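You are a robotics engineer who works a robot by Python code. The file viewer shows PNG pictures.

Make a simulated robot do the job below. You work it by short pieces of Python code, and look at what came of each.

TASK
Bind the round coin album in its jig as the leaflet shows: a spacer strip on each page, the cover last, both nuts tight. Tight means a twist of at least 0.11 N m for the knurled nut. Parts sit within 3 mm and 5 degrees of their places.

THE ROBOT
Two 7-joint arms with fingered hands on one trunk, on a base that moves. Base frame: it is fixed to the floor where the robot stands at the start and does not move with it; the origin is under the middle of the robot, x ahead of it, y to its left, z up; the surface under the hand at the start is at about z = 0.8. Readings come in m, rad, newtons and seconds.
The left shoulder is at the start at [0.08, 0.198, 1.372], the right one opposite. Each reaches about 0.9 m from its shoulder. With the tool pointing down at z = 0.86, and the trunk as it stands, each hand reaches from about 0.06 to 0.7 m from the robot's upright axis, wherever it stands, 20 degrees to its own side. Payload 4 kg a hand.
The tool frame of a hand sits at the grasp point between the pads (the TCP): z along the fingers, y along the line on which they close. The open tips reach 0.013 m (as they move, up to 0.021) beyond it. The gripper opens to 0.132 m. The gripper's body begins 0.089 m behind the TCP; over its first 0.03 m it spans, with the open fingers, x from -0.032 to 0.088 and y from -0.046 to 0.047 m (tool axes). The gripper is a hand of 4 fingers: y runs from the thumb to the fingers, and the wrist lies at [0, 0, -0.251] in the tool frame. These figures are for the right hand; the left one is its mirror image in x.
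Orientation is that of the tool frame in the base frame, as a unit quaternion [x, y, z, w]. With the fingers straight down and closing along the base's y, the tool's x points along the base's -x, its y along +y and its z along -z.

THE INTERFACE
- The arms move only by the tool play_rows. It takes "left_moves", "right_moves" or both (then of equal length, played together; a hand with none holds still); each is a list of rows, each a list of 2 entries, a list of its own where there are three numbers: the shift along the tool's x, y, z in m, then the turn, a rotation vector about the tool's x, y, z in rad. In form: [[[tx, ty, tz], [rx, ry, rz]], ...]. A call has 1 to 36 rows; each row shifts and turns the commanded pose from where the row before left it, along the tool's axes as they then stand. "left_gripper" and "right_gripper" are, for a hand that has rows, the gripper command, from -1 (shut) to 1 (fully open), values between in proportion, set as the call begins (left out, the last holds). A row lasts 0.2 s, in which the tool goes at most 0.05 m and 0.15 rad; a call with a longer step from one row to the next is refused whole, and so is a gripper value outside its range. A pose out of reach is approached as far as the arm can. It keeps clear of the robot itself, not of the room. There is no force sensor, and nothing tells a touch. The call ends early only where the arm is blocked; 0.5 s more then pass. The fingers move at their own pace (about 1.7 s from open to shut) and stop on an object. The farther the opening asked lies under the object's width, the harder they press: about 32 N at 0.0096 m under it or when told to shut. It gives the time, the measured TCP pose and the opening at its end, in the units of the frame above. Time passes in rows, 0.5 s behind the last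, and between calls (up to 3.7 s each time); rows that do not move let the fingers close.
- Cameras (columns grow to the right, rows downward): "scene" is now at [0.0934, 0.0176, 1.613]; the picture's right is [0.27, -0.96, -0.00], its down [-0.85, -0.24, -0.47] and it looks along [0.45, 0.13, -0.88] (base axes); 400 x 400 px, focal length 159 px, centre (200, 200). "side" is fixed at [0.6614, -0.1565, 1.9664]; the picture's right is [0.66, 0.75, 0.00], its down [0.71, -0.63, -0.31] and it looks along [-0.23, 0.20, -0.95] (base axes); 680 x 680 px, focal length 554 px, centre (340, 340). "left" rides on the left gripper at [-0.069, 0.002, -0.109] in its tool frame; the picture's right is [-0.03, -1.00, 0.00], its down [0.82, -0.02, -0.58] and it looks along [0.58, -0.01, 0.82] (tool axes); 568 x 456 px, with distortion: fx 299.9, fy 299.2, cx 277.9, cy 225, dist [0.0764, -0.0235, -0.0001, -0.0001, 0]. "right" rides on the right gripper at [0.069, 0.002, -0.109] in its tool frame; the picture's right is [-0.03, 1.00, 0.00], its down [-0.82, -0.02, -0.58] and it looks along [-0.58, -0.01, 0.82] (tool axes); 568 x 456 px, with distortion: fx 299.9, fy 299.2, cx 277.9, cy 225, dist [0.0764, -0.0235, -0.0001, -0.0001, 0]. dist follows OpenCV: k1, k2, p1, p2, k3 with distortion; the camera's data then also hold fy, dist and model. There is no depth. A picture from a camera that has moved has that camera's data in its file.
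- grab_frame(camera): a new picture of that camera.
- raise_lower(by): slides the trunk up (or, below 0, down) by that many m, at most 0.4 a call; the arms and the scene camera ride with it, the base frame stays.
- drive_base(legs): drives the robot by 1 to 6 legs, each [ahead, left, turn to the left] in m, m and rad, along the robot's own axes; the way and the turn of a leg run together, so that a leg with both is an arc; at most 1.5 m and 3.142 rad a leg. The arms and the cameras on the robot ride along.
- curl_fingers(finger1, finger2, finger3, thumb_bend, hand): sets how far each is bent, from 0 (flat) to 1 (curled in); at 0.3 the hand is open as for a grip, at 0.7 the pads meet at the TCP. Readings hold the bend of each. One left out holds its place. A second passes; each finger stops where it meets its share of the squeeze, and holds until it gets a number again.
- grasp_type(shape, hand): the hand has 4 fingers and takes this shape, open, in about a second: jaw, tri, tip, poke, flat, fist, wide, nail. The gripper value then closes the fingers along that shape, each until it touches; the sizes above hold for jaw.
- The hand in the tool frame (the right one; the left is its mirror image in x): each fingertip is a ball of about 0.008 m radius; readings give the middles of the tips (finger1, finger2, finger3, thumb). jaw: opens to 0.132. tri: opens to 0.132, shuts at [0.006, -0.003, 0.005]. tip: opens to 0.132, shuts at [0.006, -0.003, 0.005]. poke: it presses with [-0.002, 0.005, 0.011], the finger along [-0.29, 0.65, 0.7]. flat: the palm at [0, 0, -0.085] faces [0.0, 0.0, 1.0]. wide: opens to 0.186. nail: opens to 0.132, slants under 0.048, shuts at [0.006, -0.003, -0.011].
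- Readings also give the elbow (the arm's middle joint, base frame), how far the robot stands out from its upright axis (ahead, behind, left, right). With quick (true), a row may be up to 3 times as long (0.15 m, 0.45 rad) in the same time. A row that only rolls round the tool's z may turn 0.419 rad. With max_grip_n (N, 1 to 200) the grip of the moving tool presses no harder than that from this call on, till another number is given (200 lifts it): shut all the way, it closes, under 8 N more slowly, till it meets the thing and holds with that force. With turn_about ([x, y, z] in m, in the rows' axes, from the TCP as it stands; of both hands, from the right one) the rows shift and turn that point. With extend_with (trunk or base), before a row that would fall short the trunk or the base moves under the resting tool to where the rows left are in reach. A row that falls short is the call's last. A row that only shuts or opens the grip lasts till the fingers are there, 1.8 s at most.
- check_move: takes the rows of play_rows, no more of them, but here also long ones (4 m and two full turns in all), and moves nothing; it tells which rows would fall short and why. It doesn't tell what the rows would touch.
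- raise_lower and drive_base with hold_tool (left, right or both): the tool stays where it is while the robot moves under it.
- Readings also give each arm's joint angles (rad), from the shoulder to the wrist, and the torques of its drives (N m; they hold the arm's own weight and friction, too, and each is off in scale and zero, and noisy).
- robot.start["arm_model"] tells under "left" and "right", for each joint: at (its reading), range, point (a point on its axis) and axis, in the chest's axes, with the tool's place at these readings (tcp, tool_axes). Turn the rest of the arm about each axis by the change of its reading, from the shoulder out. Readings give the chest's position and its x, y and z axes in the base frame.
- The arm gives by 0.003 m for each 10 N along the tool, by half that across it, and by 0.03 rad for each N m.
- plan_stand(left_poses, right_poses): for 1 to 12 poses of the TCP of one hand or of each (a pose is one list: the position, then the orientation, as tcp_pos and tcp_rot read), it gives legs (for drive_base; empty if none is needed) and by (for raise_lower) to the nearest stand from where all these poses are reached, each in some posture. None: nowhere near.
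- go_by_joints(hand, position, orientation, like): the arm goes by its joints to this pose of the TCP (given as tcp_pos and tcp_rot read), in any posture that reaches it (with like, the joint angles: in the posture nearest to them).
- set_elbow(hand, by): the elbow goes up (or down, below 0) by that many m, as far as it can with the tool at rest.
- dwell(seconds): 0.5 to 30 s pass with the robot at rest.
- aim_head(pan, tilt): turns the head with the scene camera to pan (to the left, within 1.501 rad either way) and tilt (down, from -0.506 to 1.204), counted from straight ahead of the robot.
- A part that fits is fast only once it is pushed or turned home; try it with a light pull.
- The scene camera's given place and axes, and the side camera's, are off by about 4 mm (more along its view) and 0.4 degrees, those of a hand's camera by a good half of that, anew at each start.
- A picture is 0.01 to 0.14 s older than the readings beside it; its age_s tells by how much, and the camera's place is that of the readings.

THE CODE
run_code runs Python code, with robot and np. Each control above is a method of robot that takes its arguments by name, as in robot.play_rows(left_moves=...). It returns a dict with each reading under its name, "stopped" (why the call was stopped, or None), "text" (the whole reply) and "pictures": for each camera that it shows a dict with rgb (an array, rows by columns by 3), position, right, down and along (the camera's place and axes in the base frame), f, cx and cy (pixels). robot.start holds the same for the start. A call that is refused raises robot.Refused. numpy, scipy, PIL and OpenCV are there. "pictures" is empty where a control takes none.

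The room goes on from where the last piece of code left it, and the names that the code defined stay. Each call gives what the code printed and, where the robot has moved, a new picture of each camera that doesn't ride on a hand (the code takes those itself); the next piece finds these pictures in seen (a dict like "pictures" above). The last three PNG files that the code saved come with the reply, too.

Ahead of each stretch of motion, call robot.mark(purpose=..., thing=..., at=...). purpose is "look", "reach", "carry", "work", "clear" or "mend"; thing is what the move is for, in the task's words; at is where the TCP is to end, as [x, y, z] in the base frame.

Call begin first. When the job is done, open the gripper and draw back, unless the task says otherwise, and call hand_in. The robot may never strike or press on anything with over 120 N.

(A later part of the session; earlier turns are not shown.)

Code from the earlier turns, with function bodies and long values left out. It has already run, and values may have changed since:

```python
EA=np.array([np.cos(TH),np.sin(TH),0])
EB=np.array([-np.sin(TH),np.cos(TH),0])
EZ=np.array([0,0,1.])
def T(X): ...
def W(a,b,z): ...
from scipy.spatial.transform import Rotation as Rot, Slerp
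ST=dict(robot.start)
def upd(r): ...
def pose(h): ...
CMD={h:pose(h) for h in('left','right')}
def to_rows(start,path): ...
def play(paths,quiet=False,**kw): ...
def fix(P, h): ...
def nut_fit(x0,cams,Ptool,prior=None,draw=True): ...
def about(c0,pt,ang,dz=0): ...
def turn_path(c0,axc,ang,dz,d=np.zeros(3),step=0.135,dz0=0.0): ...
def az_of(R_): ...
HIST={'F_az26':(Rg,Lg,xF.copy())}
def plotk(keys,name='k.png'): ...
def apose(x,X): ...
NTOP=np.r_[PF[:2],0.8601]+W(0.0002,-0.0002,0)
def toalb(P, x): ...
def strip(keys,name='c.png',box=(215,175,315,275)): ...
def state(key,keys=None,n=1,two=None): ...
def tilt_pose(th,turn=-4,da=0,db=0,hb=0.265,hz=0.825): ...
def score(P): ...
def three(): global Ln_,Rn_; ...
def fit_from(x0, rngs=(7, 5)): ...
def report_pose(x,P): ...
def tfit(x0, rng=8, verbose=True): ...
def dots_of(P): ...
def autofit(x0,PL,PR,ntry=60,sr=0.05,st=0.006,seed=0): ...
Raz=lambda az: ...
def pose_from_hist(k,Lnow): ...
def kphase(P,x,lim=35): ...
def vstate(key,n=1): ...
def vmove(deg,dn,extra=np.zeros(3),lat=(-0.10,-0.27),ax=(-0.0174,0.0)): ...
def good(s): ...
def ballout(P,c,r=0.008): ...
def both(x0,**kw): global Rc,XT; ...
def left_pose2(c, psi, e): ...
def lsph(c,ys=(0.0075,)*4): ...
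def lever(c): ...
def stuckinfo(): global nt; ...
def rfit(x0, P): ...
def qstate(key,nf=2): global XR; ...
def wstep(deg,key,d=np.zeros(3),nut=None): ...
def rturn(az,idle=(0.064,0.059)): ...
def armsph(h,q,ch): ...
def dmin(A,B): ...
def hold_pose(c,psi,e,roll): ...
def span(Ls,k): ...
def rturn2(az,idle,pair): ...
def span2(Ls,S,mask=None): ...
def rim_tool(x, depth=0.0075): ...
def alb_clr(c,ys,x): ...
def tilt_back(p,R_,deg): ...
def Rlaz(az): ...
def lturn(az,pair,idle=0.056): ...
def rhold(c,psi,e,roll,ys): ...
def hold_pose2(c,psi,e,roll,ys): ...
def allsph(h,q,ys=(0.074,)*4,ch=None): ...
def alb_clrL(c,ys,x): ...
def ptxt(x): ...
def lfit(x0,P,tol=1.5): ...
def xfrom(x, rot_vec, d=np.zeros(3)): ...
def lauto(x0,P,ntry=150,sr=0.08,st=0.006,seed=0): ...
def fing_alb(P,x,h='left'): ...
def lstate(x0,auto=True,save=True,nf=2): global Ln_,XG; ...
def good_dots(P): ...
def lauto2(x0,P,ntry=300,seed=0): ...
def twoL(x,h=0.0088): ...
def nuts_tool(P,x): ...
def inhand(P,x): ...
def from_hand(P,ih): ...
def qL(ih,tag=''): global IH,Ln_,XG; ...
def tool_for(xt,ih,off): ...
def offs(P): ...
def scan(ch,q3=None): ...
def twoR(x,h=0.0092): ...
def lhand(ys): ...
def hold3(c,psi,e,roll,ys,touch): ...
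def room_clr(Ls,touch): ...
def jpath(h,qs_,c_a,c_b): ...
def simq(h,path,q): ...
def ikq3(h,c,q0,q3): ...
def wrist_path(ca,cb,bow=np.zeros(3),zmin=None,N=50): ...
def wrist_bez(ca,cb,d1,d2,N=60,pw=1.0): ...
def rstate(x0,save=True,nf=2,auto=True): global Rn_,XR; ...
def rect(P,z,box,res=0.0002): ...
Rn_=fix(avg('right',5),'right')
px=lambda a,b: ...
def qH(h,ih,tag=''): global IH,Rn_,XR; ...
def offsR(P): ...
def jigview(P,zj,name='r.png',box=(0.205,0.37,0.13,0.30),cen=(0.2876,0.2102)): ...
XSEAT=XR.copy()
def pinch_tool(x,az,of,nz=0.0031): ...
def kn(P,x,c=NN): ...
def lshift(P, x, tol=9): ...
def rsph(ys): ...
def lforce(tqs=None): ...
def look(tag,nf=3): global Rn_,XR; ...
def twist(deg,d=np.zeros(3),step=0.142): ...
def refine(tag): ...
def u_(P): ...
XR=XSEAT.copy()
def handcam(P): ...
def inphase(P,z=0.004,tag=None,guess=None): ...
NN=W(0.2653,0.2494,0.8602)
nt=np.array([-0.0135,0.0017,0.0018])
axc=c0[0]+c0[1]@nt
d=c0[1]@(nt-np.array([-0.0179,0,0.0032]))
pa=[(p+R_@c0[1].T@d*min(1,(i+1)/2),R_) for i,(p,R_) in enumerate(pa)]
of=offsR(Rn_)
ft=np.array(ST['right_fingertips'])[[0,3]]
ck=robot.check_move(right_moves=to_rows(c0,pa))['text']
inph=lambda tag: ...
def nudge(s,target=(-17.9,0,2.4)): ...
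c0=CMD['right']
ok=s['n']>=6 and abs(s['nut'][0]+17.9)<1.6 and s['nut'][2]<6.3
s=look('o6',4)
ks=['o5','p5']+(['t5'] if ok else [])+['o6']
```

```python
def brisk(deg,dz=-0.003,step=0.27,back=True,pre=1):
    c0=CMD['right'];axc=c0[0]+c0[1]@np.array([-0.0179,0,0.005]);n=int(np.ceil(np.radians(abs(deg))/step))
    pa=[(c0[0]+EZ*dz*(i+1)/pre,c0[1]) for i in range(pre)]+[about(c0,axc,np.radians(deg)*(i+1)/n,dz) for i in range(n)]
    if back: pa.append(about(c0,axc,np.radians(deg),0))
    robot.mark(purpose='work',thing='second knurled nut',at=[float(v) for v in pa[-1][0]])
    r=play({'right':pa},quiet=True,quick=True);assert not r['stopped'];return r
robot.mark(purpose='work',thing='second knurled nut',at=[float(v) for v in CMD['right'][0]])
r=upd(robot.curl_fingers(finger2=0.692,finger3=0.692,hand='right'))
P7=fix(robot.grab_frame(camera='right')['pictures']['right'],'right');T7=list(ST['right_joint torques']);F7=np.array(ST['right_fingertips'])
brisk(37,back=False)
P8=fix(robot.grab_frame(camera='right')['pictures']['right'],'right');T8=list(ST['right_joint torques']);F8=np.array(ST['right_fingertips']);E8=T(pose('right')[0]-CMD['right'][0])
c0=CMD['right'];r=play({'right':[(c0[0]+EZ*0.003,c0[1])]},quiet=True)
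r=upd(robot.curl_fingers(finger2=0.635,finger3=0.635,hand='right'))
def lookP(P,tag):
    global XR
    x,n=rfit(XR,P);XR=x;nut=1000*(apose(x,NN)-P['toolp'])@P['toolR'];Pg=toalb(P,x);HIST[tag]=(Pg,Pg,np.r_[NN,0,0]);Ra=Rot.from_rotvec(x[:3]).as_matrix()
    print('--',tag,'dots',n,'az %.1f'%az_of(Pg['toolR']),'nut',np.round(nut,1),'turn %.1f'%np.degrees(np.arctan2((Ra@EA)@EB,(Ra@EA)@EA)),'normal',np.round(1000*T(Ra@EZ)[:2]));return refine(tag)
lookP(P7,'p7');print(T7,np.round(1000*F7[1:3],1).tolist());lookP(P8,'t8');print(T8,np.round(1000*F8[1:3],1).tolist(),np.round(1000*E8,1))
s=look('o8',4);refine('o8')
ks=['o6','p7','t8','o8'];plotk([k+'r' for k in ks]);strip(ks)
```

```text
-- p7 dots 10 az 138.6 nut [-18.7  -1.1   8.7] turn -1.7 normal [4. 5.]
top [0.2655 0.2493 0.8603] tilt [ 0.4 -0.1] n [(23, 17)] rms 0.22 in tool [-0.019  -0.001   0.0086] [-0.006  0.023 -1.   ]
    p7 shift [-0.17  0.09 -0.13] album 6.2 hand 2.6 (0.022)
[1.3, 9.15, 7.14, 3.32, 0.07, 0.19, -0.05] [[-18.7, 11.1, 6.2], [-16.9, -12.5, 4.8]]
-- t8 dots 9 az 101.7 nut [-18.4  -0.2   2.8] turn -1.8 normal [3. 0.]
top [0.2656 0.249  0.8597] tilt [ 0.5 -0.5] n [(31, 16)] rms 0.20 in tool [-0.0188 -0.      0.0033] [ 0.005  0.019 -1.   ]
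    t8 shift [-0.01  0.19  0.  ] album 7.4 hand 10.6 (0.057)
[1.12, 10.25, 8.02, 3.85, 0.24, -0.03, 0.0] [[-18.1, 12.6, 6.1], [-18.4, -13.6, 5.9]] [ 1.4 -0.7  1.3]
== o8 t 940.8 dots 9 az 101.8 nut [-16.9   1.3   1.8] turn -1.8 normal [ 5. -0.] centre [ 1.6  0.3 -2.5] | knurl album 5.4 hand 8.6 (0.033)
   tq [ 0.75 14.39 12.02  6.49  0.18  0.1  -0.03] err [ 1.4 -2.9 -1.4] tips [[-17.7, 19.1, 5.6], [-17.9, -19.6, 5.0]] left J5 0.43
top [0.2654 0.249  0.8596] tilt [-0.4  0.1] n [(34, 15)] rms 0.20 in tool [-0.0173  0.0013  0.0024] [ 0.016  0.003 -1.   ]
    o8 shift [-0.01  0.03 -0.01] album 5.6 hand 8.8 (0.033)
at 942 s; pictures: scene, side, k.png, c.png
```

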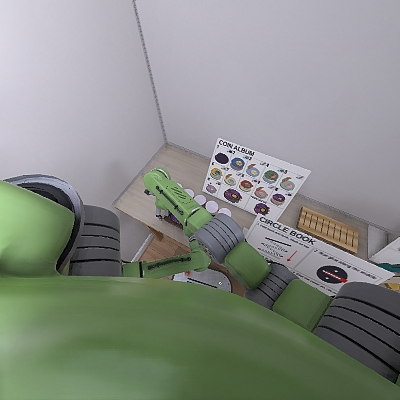

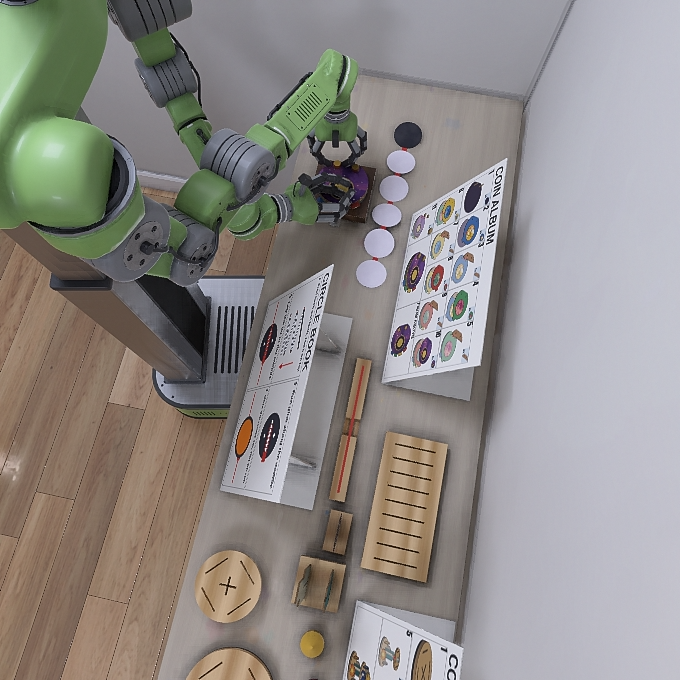

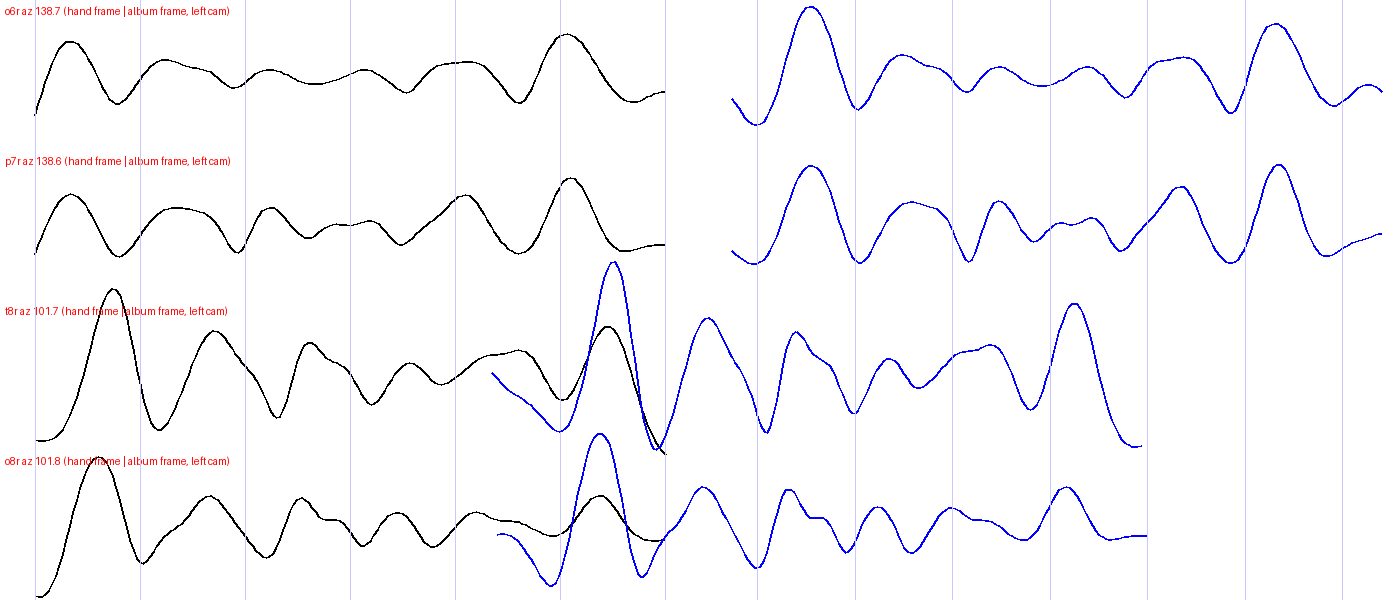

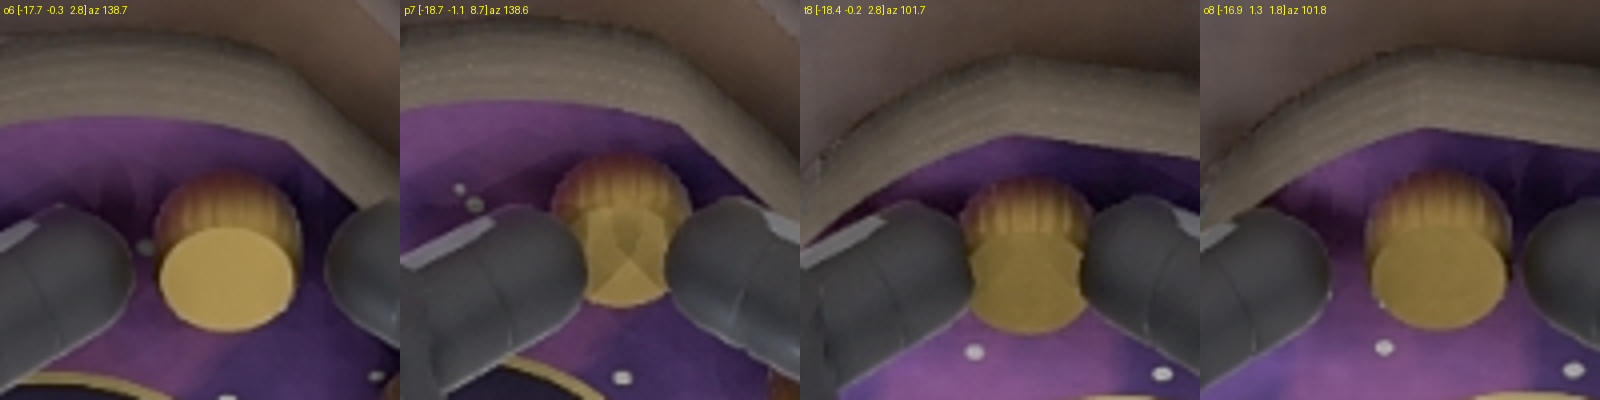

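```python
def firm(curl,deg,dz,tag,dy=np.zeros(3),step=0.27,pre=2):
    robot.mark(purpose='work',thing=THING,at=[float(v) for v in CMD['right'][0]])
    r=upd(robot.curl_fingers(finger2=curl,finger3=curl,hand='right'))
    Pa=fix(robot.grab_frame(camera='right')['pictures']['right'],'right');Ta=list(ST['right_joint torques']);Fa=np.array(ST['right_fingertips'])
    c0=CMD['right'];axc=c0[0]+c0[1]@np.array([-0.0179,0,0.005]);n=int(np.ceil(np.radians(abs(deg))/step))
    pa=[(c0[0]+EZ*dz*(i+1)/pre,c0[1]) for i in range(pre)]+[about(c0,axc,np.radians(deg)*(i+1)/n,dz) for i in range(n)]
    r=play({'right':pa},quiet=True,quick=True);assert not r['stopped']
    Pb=fix(robot.grab_frame(camera='right')['pictures']['right'],'right');Tb=list(ST['right_joint torques']);Fb=np.array(ST['right_fingertips']);Lb=list(ST['left_joint torques'])
    r=upd(robot.curl_fingers(finger2=0.635,finger3=0.635,hand='right'));Tc=list(ST['right_joint torques'])
    c0=CMD['right'];r=play({'right':[(c0[0]-EZ*dz,c0[1])]},quiet=True)
    return (Pa,Ta,Fa),(Pb,Tb,Fb),Tc
THING='second knurled nut'
c0=CMD['right'];r=play({'right':[(c0[0]+c0[1]@np.array([0.0003,0.0011,0]),c0[1])]},quiet=True)
A_,B_,Tc=firm(0.699,24,-0.004,'9')
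lookP(A_[0],'p9');print(A_[1],np.round(1000*A_[2][1:3],1).tolist());lookP(B_[0],'t9');print(B_[1],np.round(1000*B_[2][1:3],1).tolist(),'released',Tc)
s=look('o9',4);refine('o9')
ks=['o8','p9','t9','o9'];plotk([k+'r' for k in ks]);strip(ks)
```

```text
-- p9 dots 9 az 101.6 nut [-16.3  -1.    5. ] turn -1.6 normal [-2. -0.]
top [0.2658 0.2493 0.8598] tilt [ 0.4 -0.5] n [(32, 13)] rms 0.20 in tool [-0.0165 -0.0005  0.0054] [-0.001  0.01  -1.   ]
    p9 shift [0.06 0.48 0.08] album 6.4 hand 9.8 (0.053)
[0.26, 12.53, 9.53, 5.59, 0.43, 0.86, -0.07] [[-18.9, 13.6, 6.2], [-17.8, -14.2, 6.1]]
-- t9 dots 10 az 77.7 nut [-19.   -0.    3.3] turn -1.6 normal [2. 2.]
top [0.2654 0.249  0.8596] tilt [ 0.2 -0.4] n [(34, 15)] rms 0.25 in tool [-0.0194  0.0002  0.0039] [ 0.014  0.01  -1.   ]
    t9 shift [0.03 0.21 0.03] album 11.7 hand 9.1 (0.053)
[1.27, 9.05, 6.9, 3.32, 0.24, -0.1, 0.0] [[-18.4, 14.3, 6.5], [-18.1, -12.6, 6.0]] released [0.73, 10.83, 8.53, 4.08, 0.36, -0.08, -0.1]
== o9 t 951.8 dots 10 az 77.6 nut [-17.5  -0.3   2.4] turn -1.5 normal [0. 3.] centre [ 3.2  0.8 -1.5] | knurl album 11.5 hand 8.9 (0.032)
   tq [ 0.76 13.5  11.2   6.11  0.26 -0.08 -0.02] err [ 0.8 -3.  -0.9] tips [[-17.1, 19.2, 6.5], [-18.0, -18.9, 5.4]] left J5 0.56
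top [0.2653 0.2488 0.8595] tilt [-0.2  0.3] n [(33, 11)] rms 0.25 in tool [-0.0181 -0.0002  0.0031] [ 0.027 -0.    -1.   ]
    o9 shift [-0.03  0.2  -0.01] album 12.9 hand 10.3 (0.033)
at 953 s; pictures: scene, side, k.png, c.png
```

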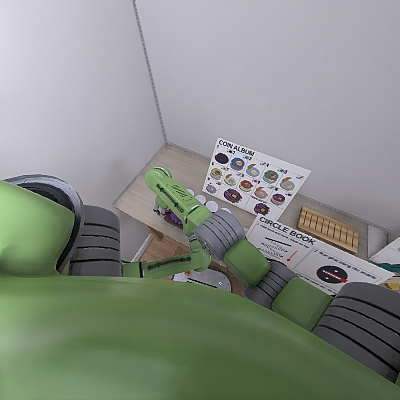

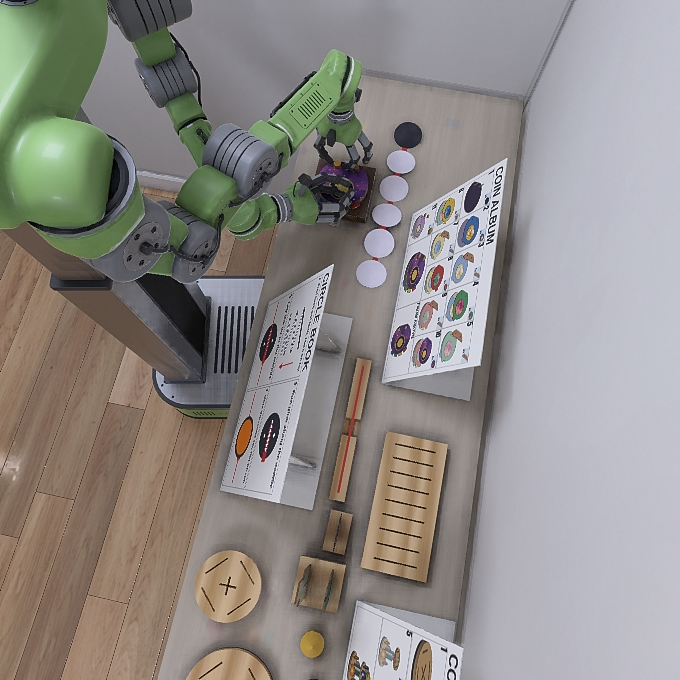

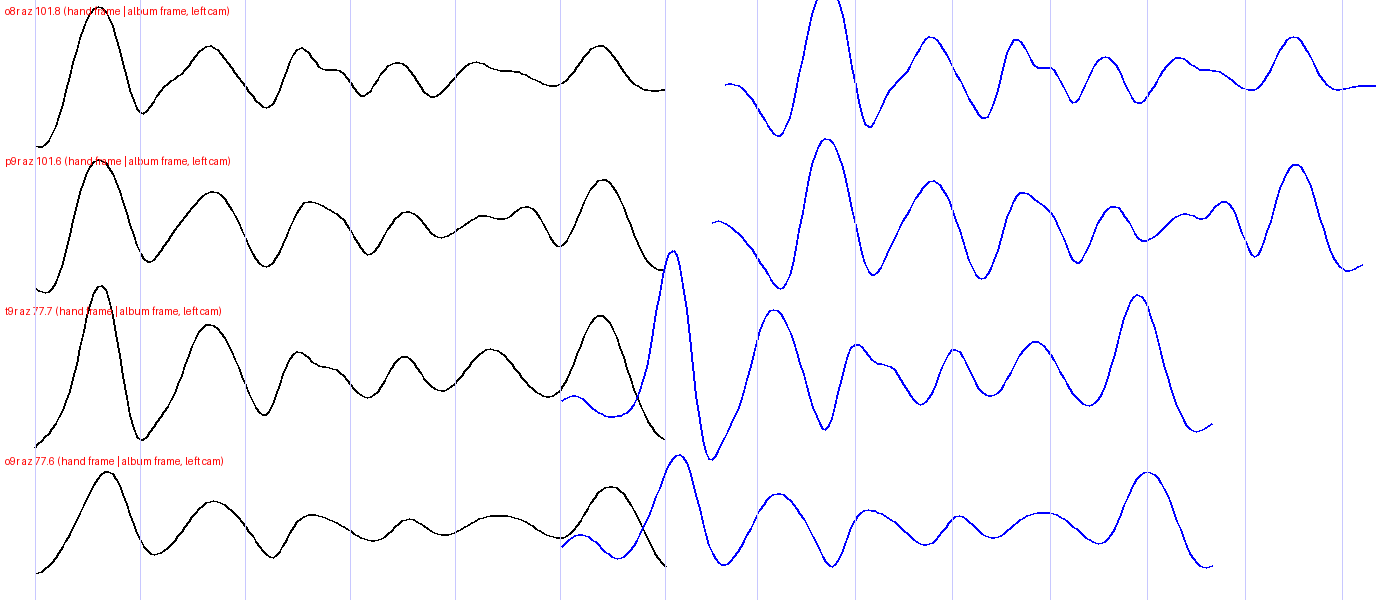

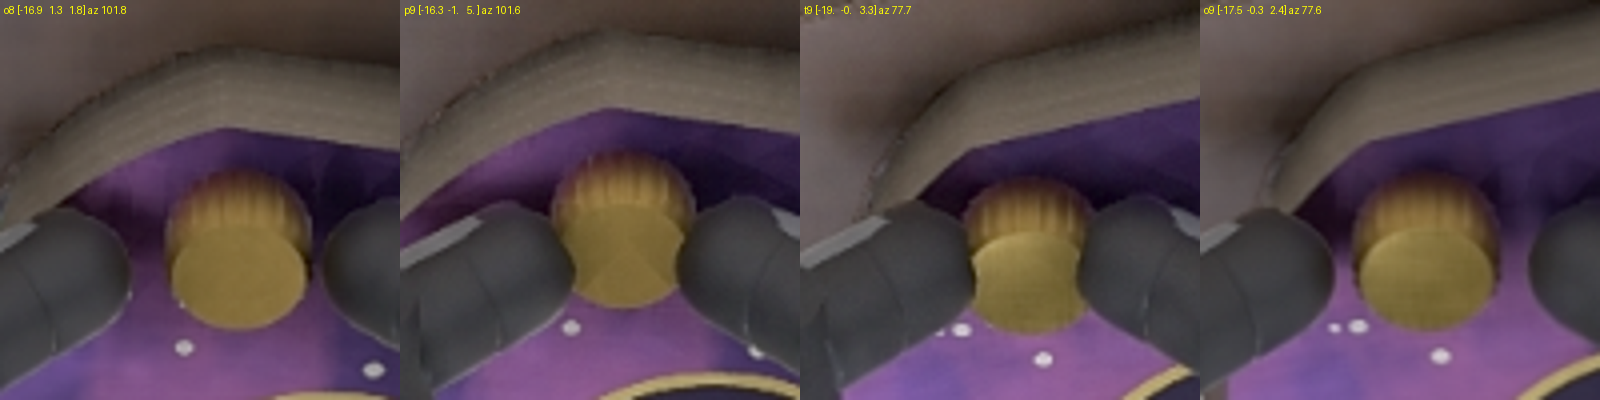

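```python
def rewind(az_to,s,target=(-17.6,-0.3,2.3)):
    c0=CMD['right'];nt=s['nut']*1e-3;axc=c0[0]+c0[1]@nt;d=c0[1]@(nt-np.array(target)*1e-3);deg=s['az']-az_to
    pa=turn_path(c0,axc,np.radians(deg),0,step=0.148);N=len(pa)
    pa=[(p+R_@c0[1].T@d*min(1,(i+1)/2)+EZ*0.0012*np.sin(np.pi*min(1,(i+1)/(N-1))),R_) for i,(p,R_) in enumerate(pa)]
    robot.mark(purpose='reach',thing=THING+' (hand back for the next twist)',at=[float(v) for v in pa[-1][0]])
    r=play({'right':pa},quiet=True);assert not r['stopped']
def grabR(): return fix(robot.grab_frame(camera='right')['pictures']['right'],'right')
def stroke(tag,curl=0.699,steps=(26,26,26),dz=-0.004,step=0.25):
    robot.mark(purpose='work',thing=THING,at=[float(v) for v in CMD['right'][0]])
    r=upd(robot.curl_fingers(finger2=curl,finger3=curl,hand='right'));P0=grabR();keys=[];prev=None
    for k,deg in enumerate(steps):
        c0=CMD['right'];axc=c0[0]+c0[1]@np.array([-0.0179,0,0.005]);n=int(np.ceil(np.radians(abs(deg))/step));z=dz if k==0 else 0
        pa=[(c0[0]+EZ*z*(i+1)/2,c0[1]) for i in range(2 if k==0 else 0)]+[about(c0,axc,np.radians(deg)*(i+1)/n,z) for i in range(n)]
        r=play({'right':pa},quiet=True,quick=True)
        if r['stopped']: break
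        P=grabR()
        if k==0: ph=lookP(P0,tag+'p');keys.append(tag+'p');prev=(ph-az_of(HIST[tag+'p'][0]['toolR']))%15
        key=tag+str(k);ph=lookP(P,key);keys.append(key);Pg=HIST[key][0];h=(ph-az_of(Pg['toolR']))%15;nut=1000*(NN-Pg['toolp'])@Pg['toolR']
        slip=(h-prev+3)%15-3;prev=h;print('      t',ST['time'],'slip %.1f'%slip,ST['right_joint torques'],np.round(1000*np.array(ST['right_fingertips'])[1:3],1).tolist())
        if abs(slip)>2.8 or abs(nut[0]+18.4)>2.0: break
    r=upd(robot.curl_fingers(finger2=0.635,finger3=0.635,hand='right'))
    c0=CMD['right'];r=play({'right':[(c0[0]-EZ*dz,c0[1])]},quiet=True)
    s=look(tag+'o',4);refine(tag+'o');keys.append(tag+'o');return s,keys
rewind(152,s);s=look('a_',4);refine('a_')
assert abs(s['nut'][0]+17.7)<1.2 and s['nut'][2]<3.6 and abs(s['nut'][1])<1.5,'recentre'
s,ks=stroke('a');ks=['a_']+ks;plotk([k+'r' for k in ks]);strip(ks)
```

```text
== a_ t 955.6 dots 13 az 151.9 nut [-16.8  -2.    1.8] turn -1.6 normal [3. 4.] centre [-0.3  0.9 -1.8] | knurl album 12.2 hand 10.3 (0.021)
   tq [ 1.6  14.87 12.15  6.63  0.14 -0.18  0.01] err [ 1.9 -1.  -2. ] tips [[-18.4, 20.0, 5.1], [-18.0, -18.9, 5.4]] left J5 0.59
top [0.2653 0.2493 0.8604] tilt [ 0.1 -0.2] n [(39, 18)] rms 0.15 in tool [-0.0168 -0.0021  0.0016] [-0.001  0.005 -1.   ]
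    a_ shift [-0.14 -0.04 -0.11] album 11.6 hand 9.7 (0.019)
Traceback (most recent call last):
  File "code488", line 25, in <module>
    assert abs(s['nut'][0]+17.7)<1.2 and s['nut'][2]<3.6 and abs(s['nut'][1])<1.5,'recentre'
           ^^^^^^^^^^^^^^^^^^^^^^^^^^^^^^^^^^^^^^^^^^^^^^^^^^^^^^^^^^^^^^^^^^^^^^
AssertionError: recentre
at 956 s; pictures: scene, side
```

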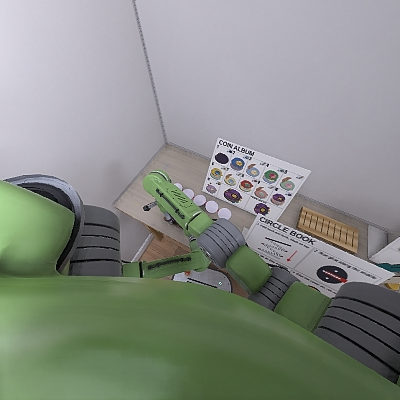

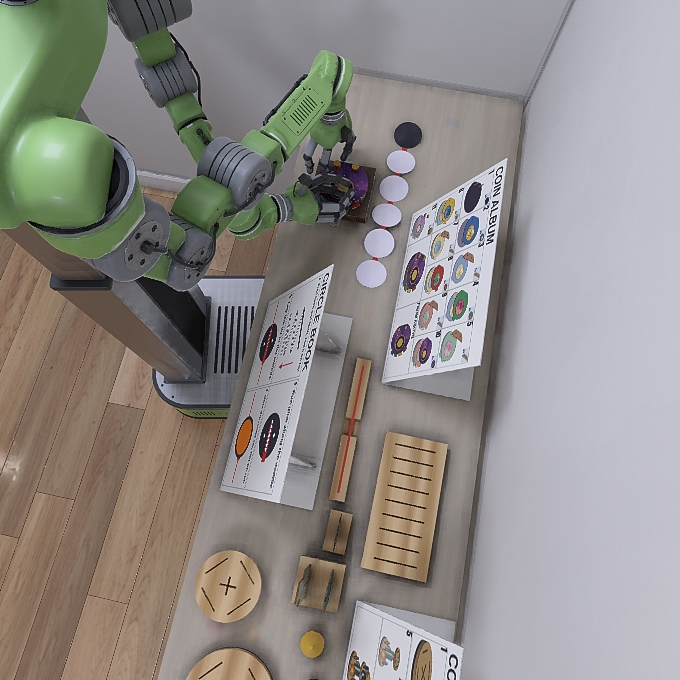

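```python
nudge(s,(-17.5,-0.7,1.9))
s,ks=stroke('a');ks=['a_']+ks;plotk([k+'r' for k in ks]);strip(ks)
```

```text
-- ap dots 13 az 152.1 nut [-18.7  -0.7   7.4] turn -2.0 normal [2. 4.]
top [0.2654 0.2493 0.8603] tilt [-0.1 -0.1] n [(20, 17)] rms 0.18 in tool [-0.0189 -0.0007  0.0073] [-0.001  0.009 -1.   ]
    ap shift [-0.16  0.   -0.12] album 5.3 hand 3.3 (0.020)
-- a0 dots 9 az 127.2 nut [-24.5   0.1   3.2] turn -3.0 normal [ 0. 12.]
top [0.2652 0.2507 0.8618] tilt [ 0.8 -0.7] n [(30, 9)] rms 0.18 in tool [-0.0234  0.0009  0.0016] [ 0.008  0.021 -1.   ]
    a0 shift [-0.19  0.67 -0.13] album 4.4 hand 12.2 (0.042)
      t 963.8 slip 8.9 [5.37, 8.1, 6.81, 2.75, -1.74, -2.01, 0.01] [[-18.0, 13.3, 6.3], [-17.4, -12.4, 6.0]]
== ao t 966.6 dots 11 az 127.1 nut [-18.9  -0.1   2.6] turn -3.0 normal [1. 7.] centre [ 1.1 -0.5 -1.5] | knurl album 14.1 hand 6.9 (0.025)
   tq [ 1.5  14.61 11.76  6.4   0.14  0.08 -0.07] err [ 1.4 -1.5 -2.2] tips [[-17.7, 20.1, 5.2], [-18.0, -19.6, 4.6]] left J5 0.53
top [0.2656 0.2499 0.8608] tilt [-0.2 -0.2] n [(41, 15)] rms 0.16 in tool [-0.0186  0.0005  0.002 ] [ 0.014  0.005 -1.   ]
    ao shift [-0.15  0.57 -0.09] album 3.1 hand 11.0 (0.026)
at 968 s; pictures: scene, side, k.png, c.png
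```

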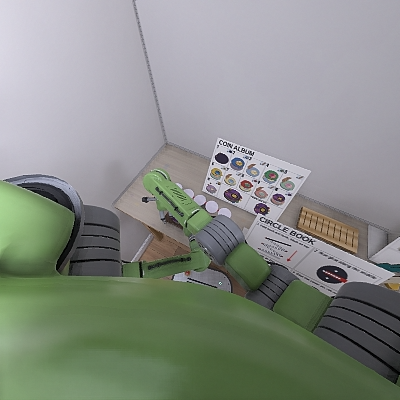

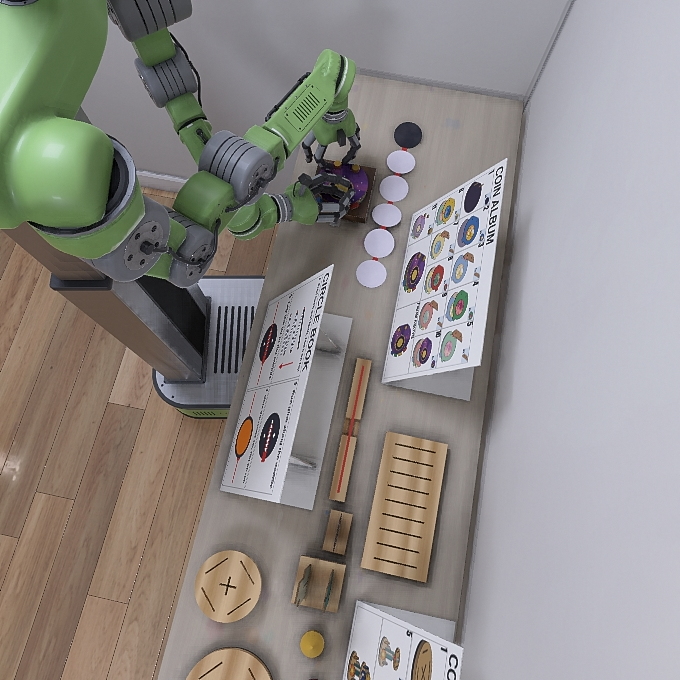

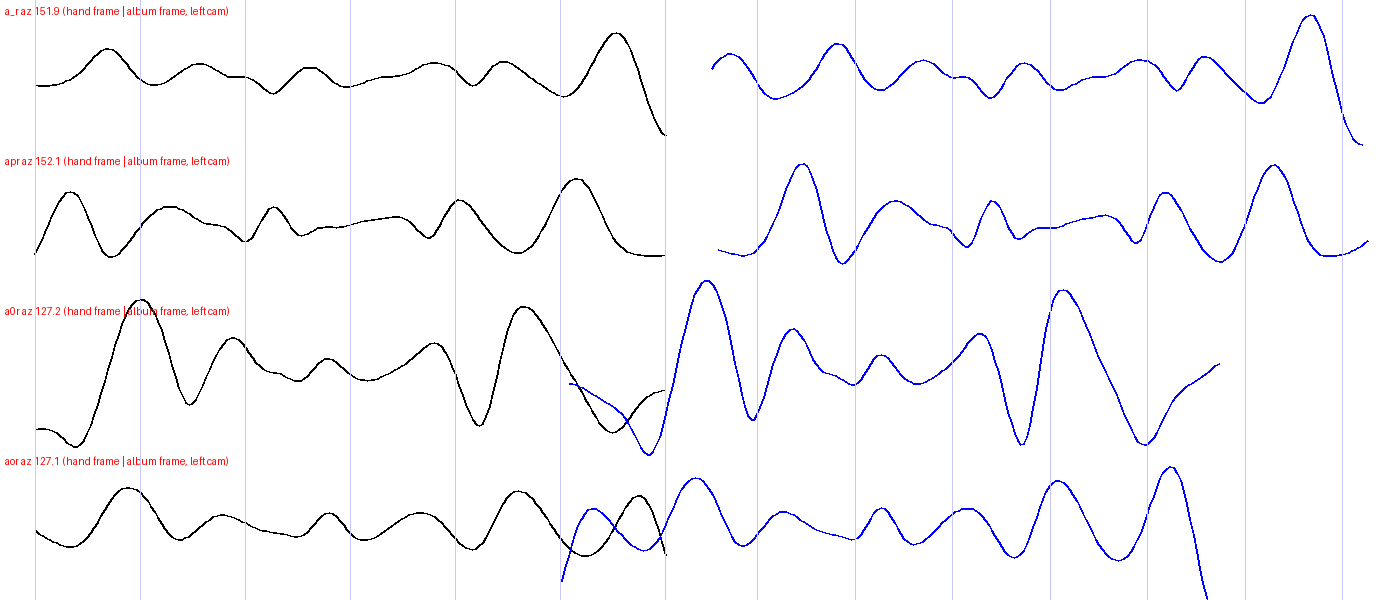

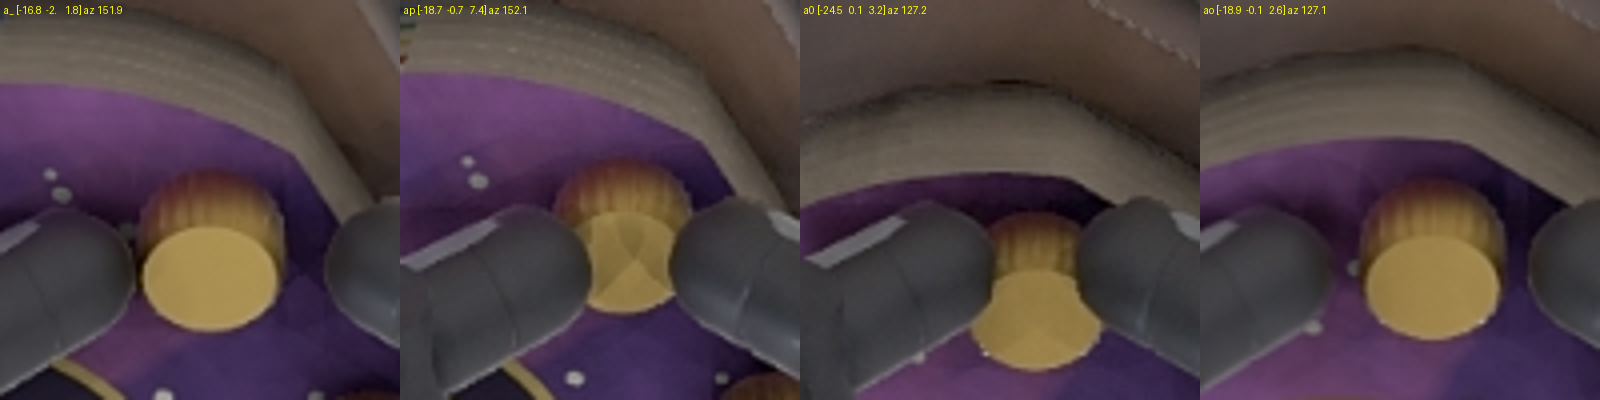

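```python
def stroke2(tag,curl=0.699,steps=(12,12,12),dz=-0.004,step=0.27,xmax=2.2):
    robot.mark(purpose='work',thing=THING,at=[float(v) for v in CMD['right'][0]])
    r=upd(robot.curl_fingers(finger2=curl,finger3=curl,hand='right'));Ps=[(tag+'p',grabR(),list(ST['right_joint torques']),np.array(ST['right_fingertips']),ST['time'])];T0=np.array(ST['right_joint torques'])
    for k,deg in enumerate(steps):
        c0=CMD['right'];axc=c0[0]+c0[1]@np.array([-0.0179,0,0.005]);n=int(np.ceil(np.radians(abs(deg))/step));z=dz if k==0 else 0
        pa=[(c0[0]+EZ*z*(i+1)/2,c0[1]) for i in range(2 if k==0 else 0)]+[about(c0,axc,np.radians(deg)*(i+1)/n,z) for i in range(n)]
        r=play({'right':pa},quiet=True,quick=True)
        if r['stopped']: break
        tq_=np.array(ST['right_joint torques']);Ps.append((tag+str(k),grabR(),list(tq_),np.array(ST['right_fingertips']),ST['time']))
        if np.hypot(tq_[4]-0.15,tq_[5])>1.1: print('side load, stopping');break
    r=upd(robot.curl_fingers(finger2=0.635,finger3=0.635,hand='right'))
    c0=CMD['right'];r=play({'right':[(c0[0]-EZ*dz,c0[1])]},quiet=True)
    for key,P,tq_,ft,t in Ps: lookP(P,key);print('      t',t,np.round(tq_,2).tolist(),np.round(1000*ft[1:3],1).tolist())
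    s=look(tag+'o',4);refine(tag+'o');return s,[p[0] for p in Ps]+[tag+'o']
rewind(108,s,(-17.3,-0.6,2.0));s=look('b_',4);refine('b_')
if abs(s['nut'][0]+17.3)>0.9 or s['nut'][2]>3.0 or abs(s['nut'][1]+0.3)>1.2: nudge(s,(-17.3,-0.4,2.0))
s,ks=stroke2('b');ks=['b_']+ks;plotk([k+'r' for k in ks]);strip(ks)
```

```text
== b_ t 969.0 dots 11 az 108.2 nut [-17.3   0.    2. ] turn -2.8 normal [1. 0.] centre [-0.  -1.1 -2.5] | knurl album 0.8 hand 12.6 (0.024)
   tq [ 0.78 14.78 11.94  6.21  0.11  0.   -0.05] err [ 2.1 -1.9 -0.8] tips [[-17.7, 20.1, 5.2], [-18.0, -19.6, 4.6]] left J5 0.56
top [0.266  0.2495 0.8598] tilt [-0.3  0.5] n [(31, 17)] rms 0.23 in tool [-0.0174  0.0007  0.0024] [ 0.024  0.002 -1.   ]
    b_ shift [0.12 0.66 0.13] album 5.9 hand 2.6 (0.029)
-- bp dots 9 az 108.3 nut [-17.    0.1   4.8] turn -2.9 normal [-0.  1.]
top [0.2659 0.2494 0.8597] tilt [-0.4 -0.3] n [(29, 15)] rms 0.22 in tool [-0.0173  0.0007  0.0053] [ 0.01  -0.001 -1.   ]
    bp shift [0.08 0.59 0.09] album 5.3 hand 1.9 (0.035)
      t 970.6 [0.69, 11.02, 8.74, 4.19, 0.36, 0.15, 0.02] [[-18.5, 13.9, 6.0], [-18.2, -14.4, 5.4]]
-- b0 dots 10 az 96.4 nut [-16.6  -0.4   2.1] turn -2.9 normal [5. 1.]
top [0.2658 0.2484 0.8587] tilt [-1.3 -0.3] n [(30, 15)] rms 0.25 in tool [-0.0176 -0.      0.0036] [ 0.007 -0.013 -1.   ]
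    b0 shift [0.08 0.44 0.09] album 1.4 hand 10.0 (0.048)
      t 972.1 [1.06, 10.28, 7.72, 3.74, 0.57, 0.46, 0.01] [[-17.6, 13.4, 5.8], [-18.2, -12.7, 5.8]]
-- b1 dots 9 az 84.0 nut [-16.7  -0.3   2.8] turn -2.7 normal [1. 3.]
top [0.266  0.2489 0.8593] tilt [ 0.3 -2.2] n [(29, 15)] rms 0.31 in tool [-0.0171  0.0004  0.0037] [-0.022  0.014 -1.   ]
    b1 shift [0.18 0.76 0.18] album 4.4 hand 10.4 (0.059)
      t 973.0 [0.84, 10.07, 7.13, 3.99, 0.37, 0.61, -0.03] [[-17.6, 13.4, 5.8], [-18.2, -12.7, 5.8]]
-- b2 dots 10 az 72.2 nut [-16.7  -0.    3.1] turn -2.7 normal [2. 8.]
top [0.2657 0.249  0.8592] tilt [-0. -0.] n [(32, 16)] rms 0.20 in tool [-0.017   0.0004  0.0041] [ 0.02  0.   -1.  ]
    b2 shift [0.31 0.5  0.27] album 7.8 hand 10.6 (0.057)
      t 973.9 [1.2, 9.75, 7.55, 4.27, 0.24, 0.71, 0.02] [[-17.6, 13.4, 5.8], [-18.2, -12.7, 5.8]]
== bo t 976.2 dots 10 az 70.2 nut [-18.8  -1.7   2.1] turn -1.0 normal [2. 1.] centre [ 2.6 -0.6 -1.3] | knurl album 5.1 hand 9.9 (0.041)
   tq [ 1.58 13.65 10.68  6.17 -0.04  0.13 -0.13] err [ 1.1 -2.5 -0.8] tips [[-18.3, 19.1, 5.1], [-17.6, -21.6, 5.4]] left J5 0.37
top [0.2658 0.2496 0.8604] tilt [ 0.1 -0.7] n [(38, 4)] rms 0.22 in tool [-0.0185 -0.0013  0.002 ] [ 0.011  0.005 -1.   ]
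    bo shift [0.1  0.36 0.1 ] album 7.4 hand 12.3 (0.044)
at 978 s; pictures: scene, side, k.png, c.png
```

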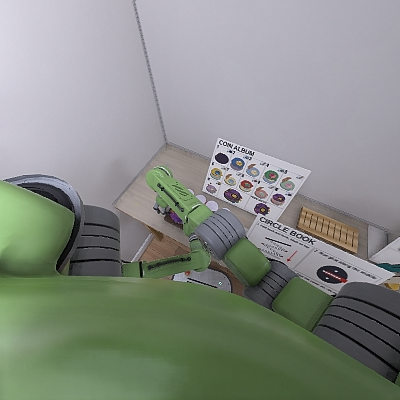

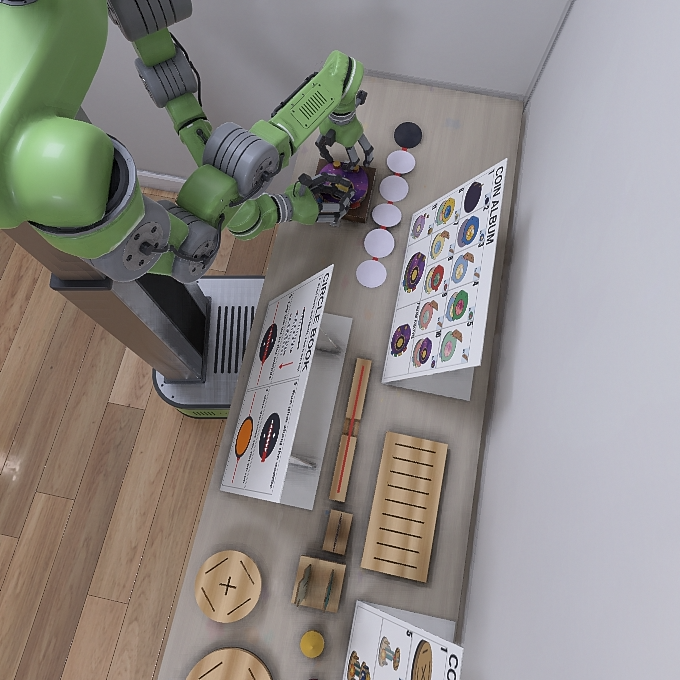

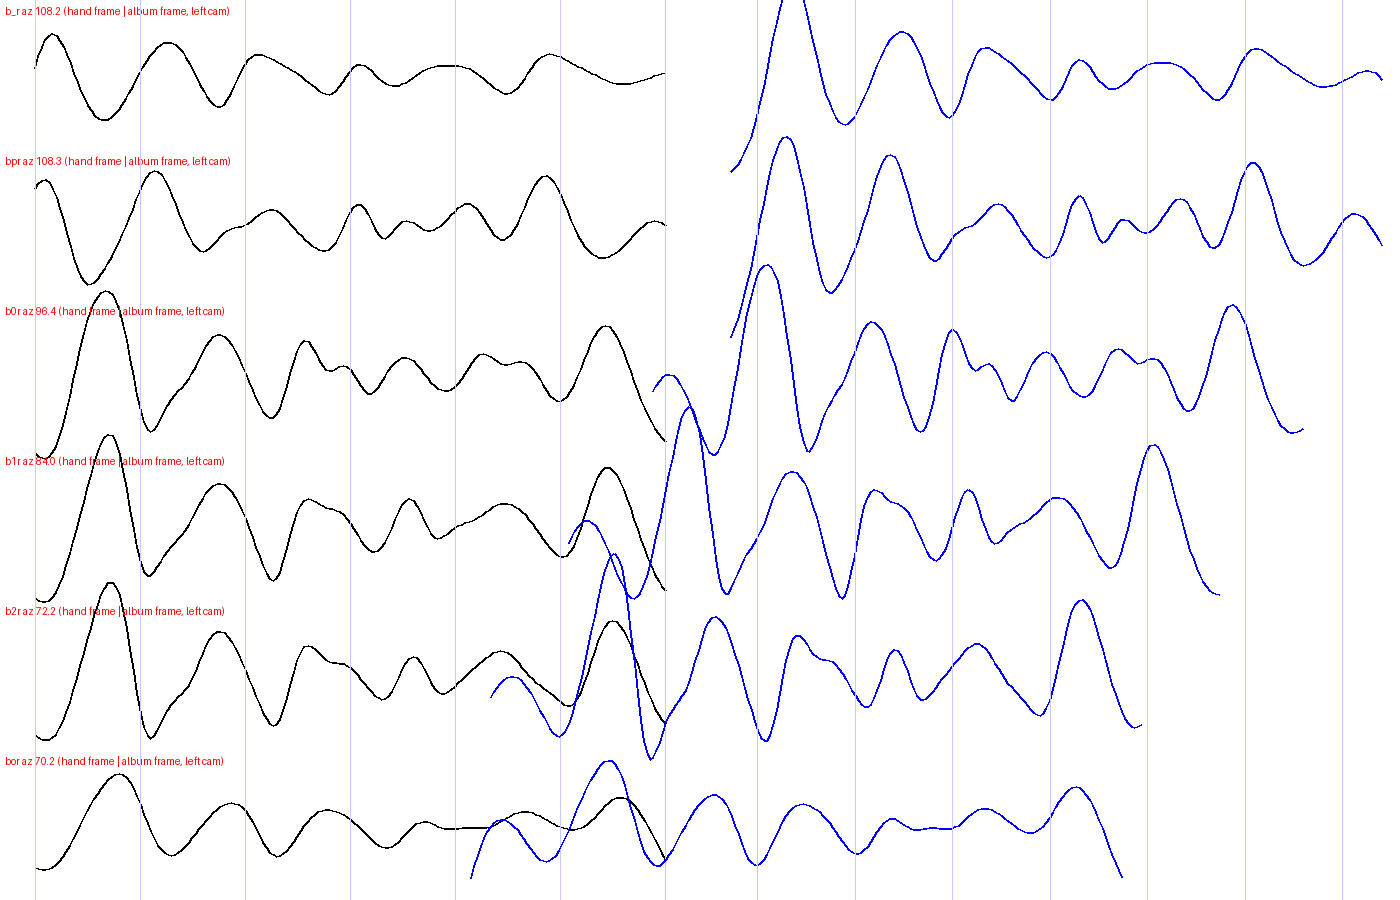

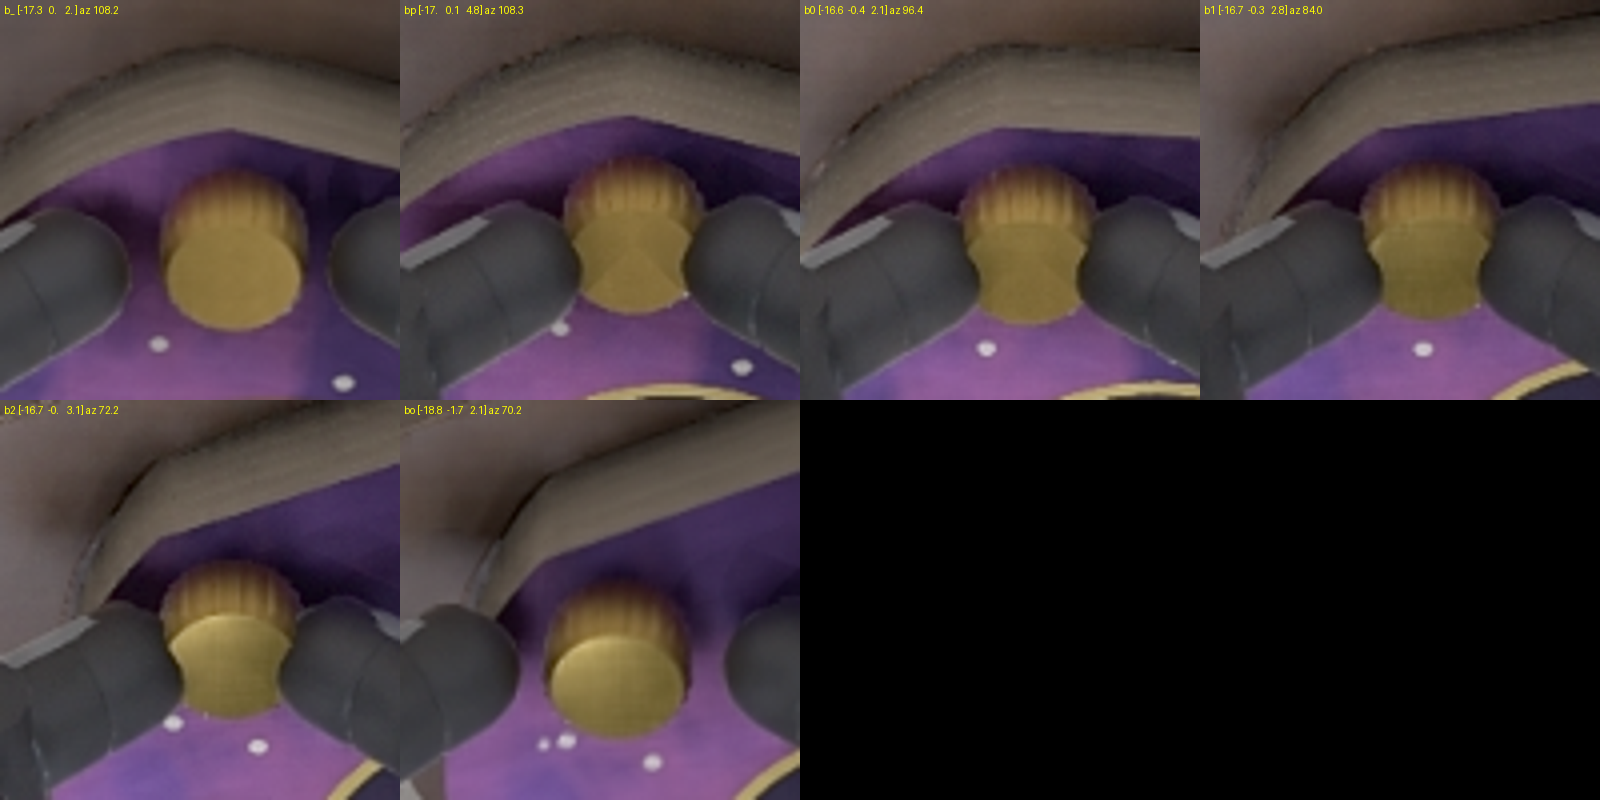

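```python
import io,contextlib
def height(tag,c=NN,quiet=False):
    Pg=HIST[tag][0]
    with contextlib.redirect_stdout(io.StringIO()): x=nut_fit(np.r_[c,0,0],[Pg],Pg,draw=False)
    u=x[:3]-Pg['position'];h=np.r_[u[:2],0];h/=np.linalg.norm(h);t=((c-x[:3])@h)/(u@h);p=x[:3]+t*u
    return az_of(Pg['toolR']),p[2],1000*(p-c)@np.cross(EZ,h)
for t_ in ('n0','p0','p0b','o0','p1','t1','t2','o4','o5','p5','o6','p7','t8','o8','p9','t9','o9','a_','ap','ao','b_','bp','b0','b1','b2','bo'):
    a,z,sd=height(t_);o='%-4s az %5.1f near z %.2f side %.2f'%(t_,a,1000*(z-0.86),sd)
    if t_ in('n0','p0','o0','p1','a_','ap'): a,z,sd=height(t_,NTOP);o+='   far z %.2f side %.2f'%(1000*(z-0.86),sd)
    print(o)
```

```text
n0   az 156.4 near z 0.08 side 0.06   far z -0.09 side -0.23
p0   az 156.3 near z 0.29 side 0.05   far z 0.08 side -0.17
p0b  az 156.3 near z 0.28 side 0.05
o0   az 156.3 near z 0.24 side 0.09   far z 0.07 side -0.14
p1   az 156.2 near z 0.27 side 0.09   far z 0.09 side -0.16
t1   az 118.6 near z 0.11 side -0.26
t2   az  80.7 near z 0.16 side 0.01
o4   az 138.7 near z 0.31 side 0.17
o5   az 138.7 near z 0.52 side 0.15
p5   az 138.6 near z 0.54 side 0.09
o6   az 138.7 near z 0.51 side 0.21
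p7   az 138.6 near z 0.55 side 0.10
t8   az 101.7 near z 0.20 side 0.19
o8   az 101.8 near z 0.22 side 0.03
p9   az 101.6 near z 0.01 side 0.48
t9   az  77.7 near z 0.12 side 0.21
o9   az  77.6 near z 0.23 side 0.20
a_   az 151.9 near z 0.48 side -0.03   far z 0.28 side -0.21
ap   az 152.1 near z 0.53 side 0.01   far z 0.33 side -0.12
ao   az 127.1 near z 0.45 side 0.58
b_   az 108.2 near z -0.11 side 0.66
bp   az 108.3 near z -0.02 side 0.58
b0   az  96.4 near z -0.01 side 0.43
b1   az  84.0 near z -0.25 side 0.75
b2   az  72.2 near z -0.50 side 0.48
bo   az  70.2 near z -0.06 side 0.36
at 978 s; pictures: none, as the robot has not moved
```

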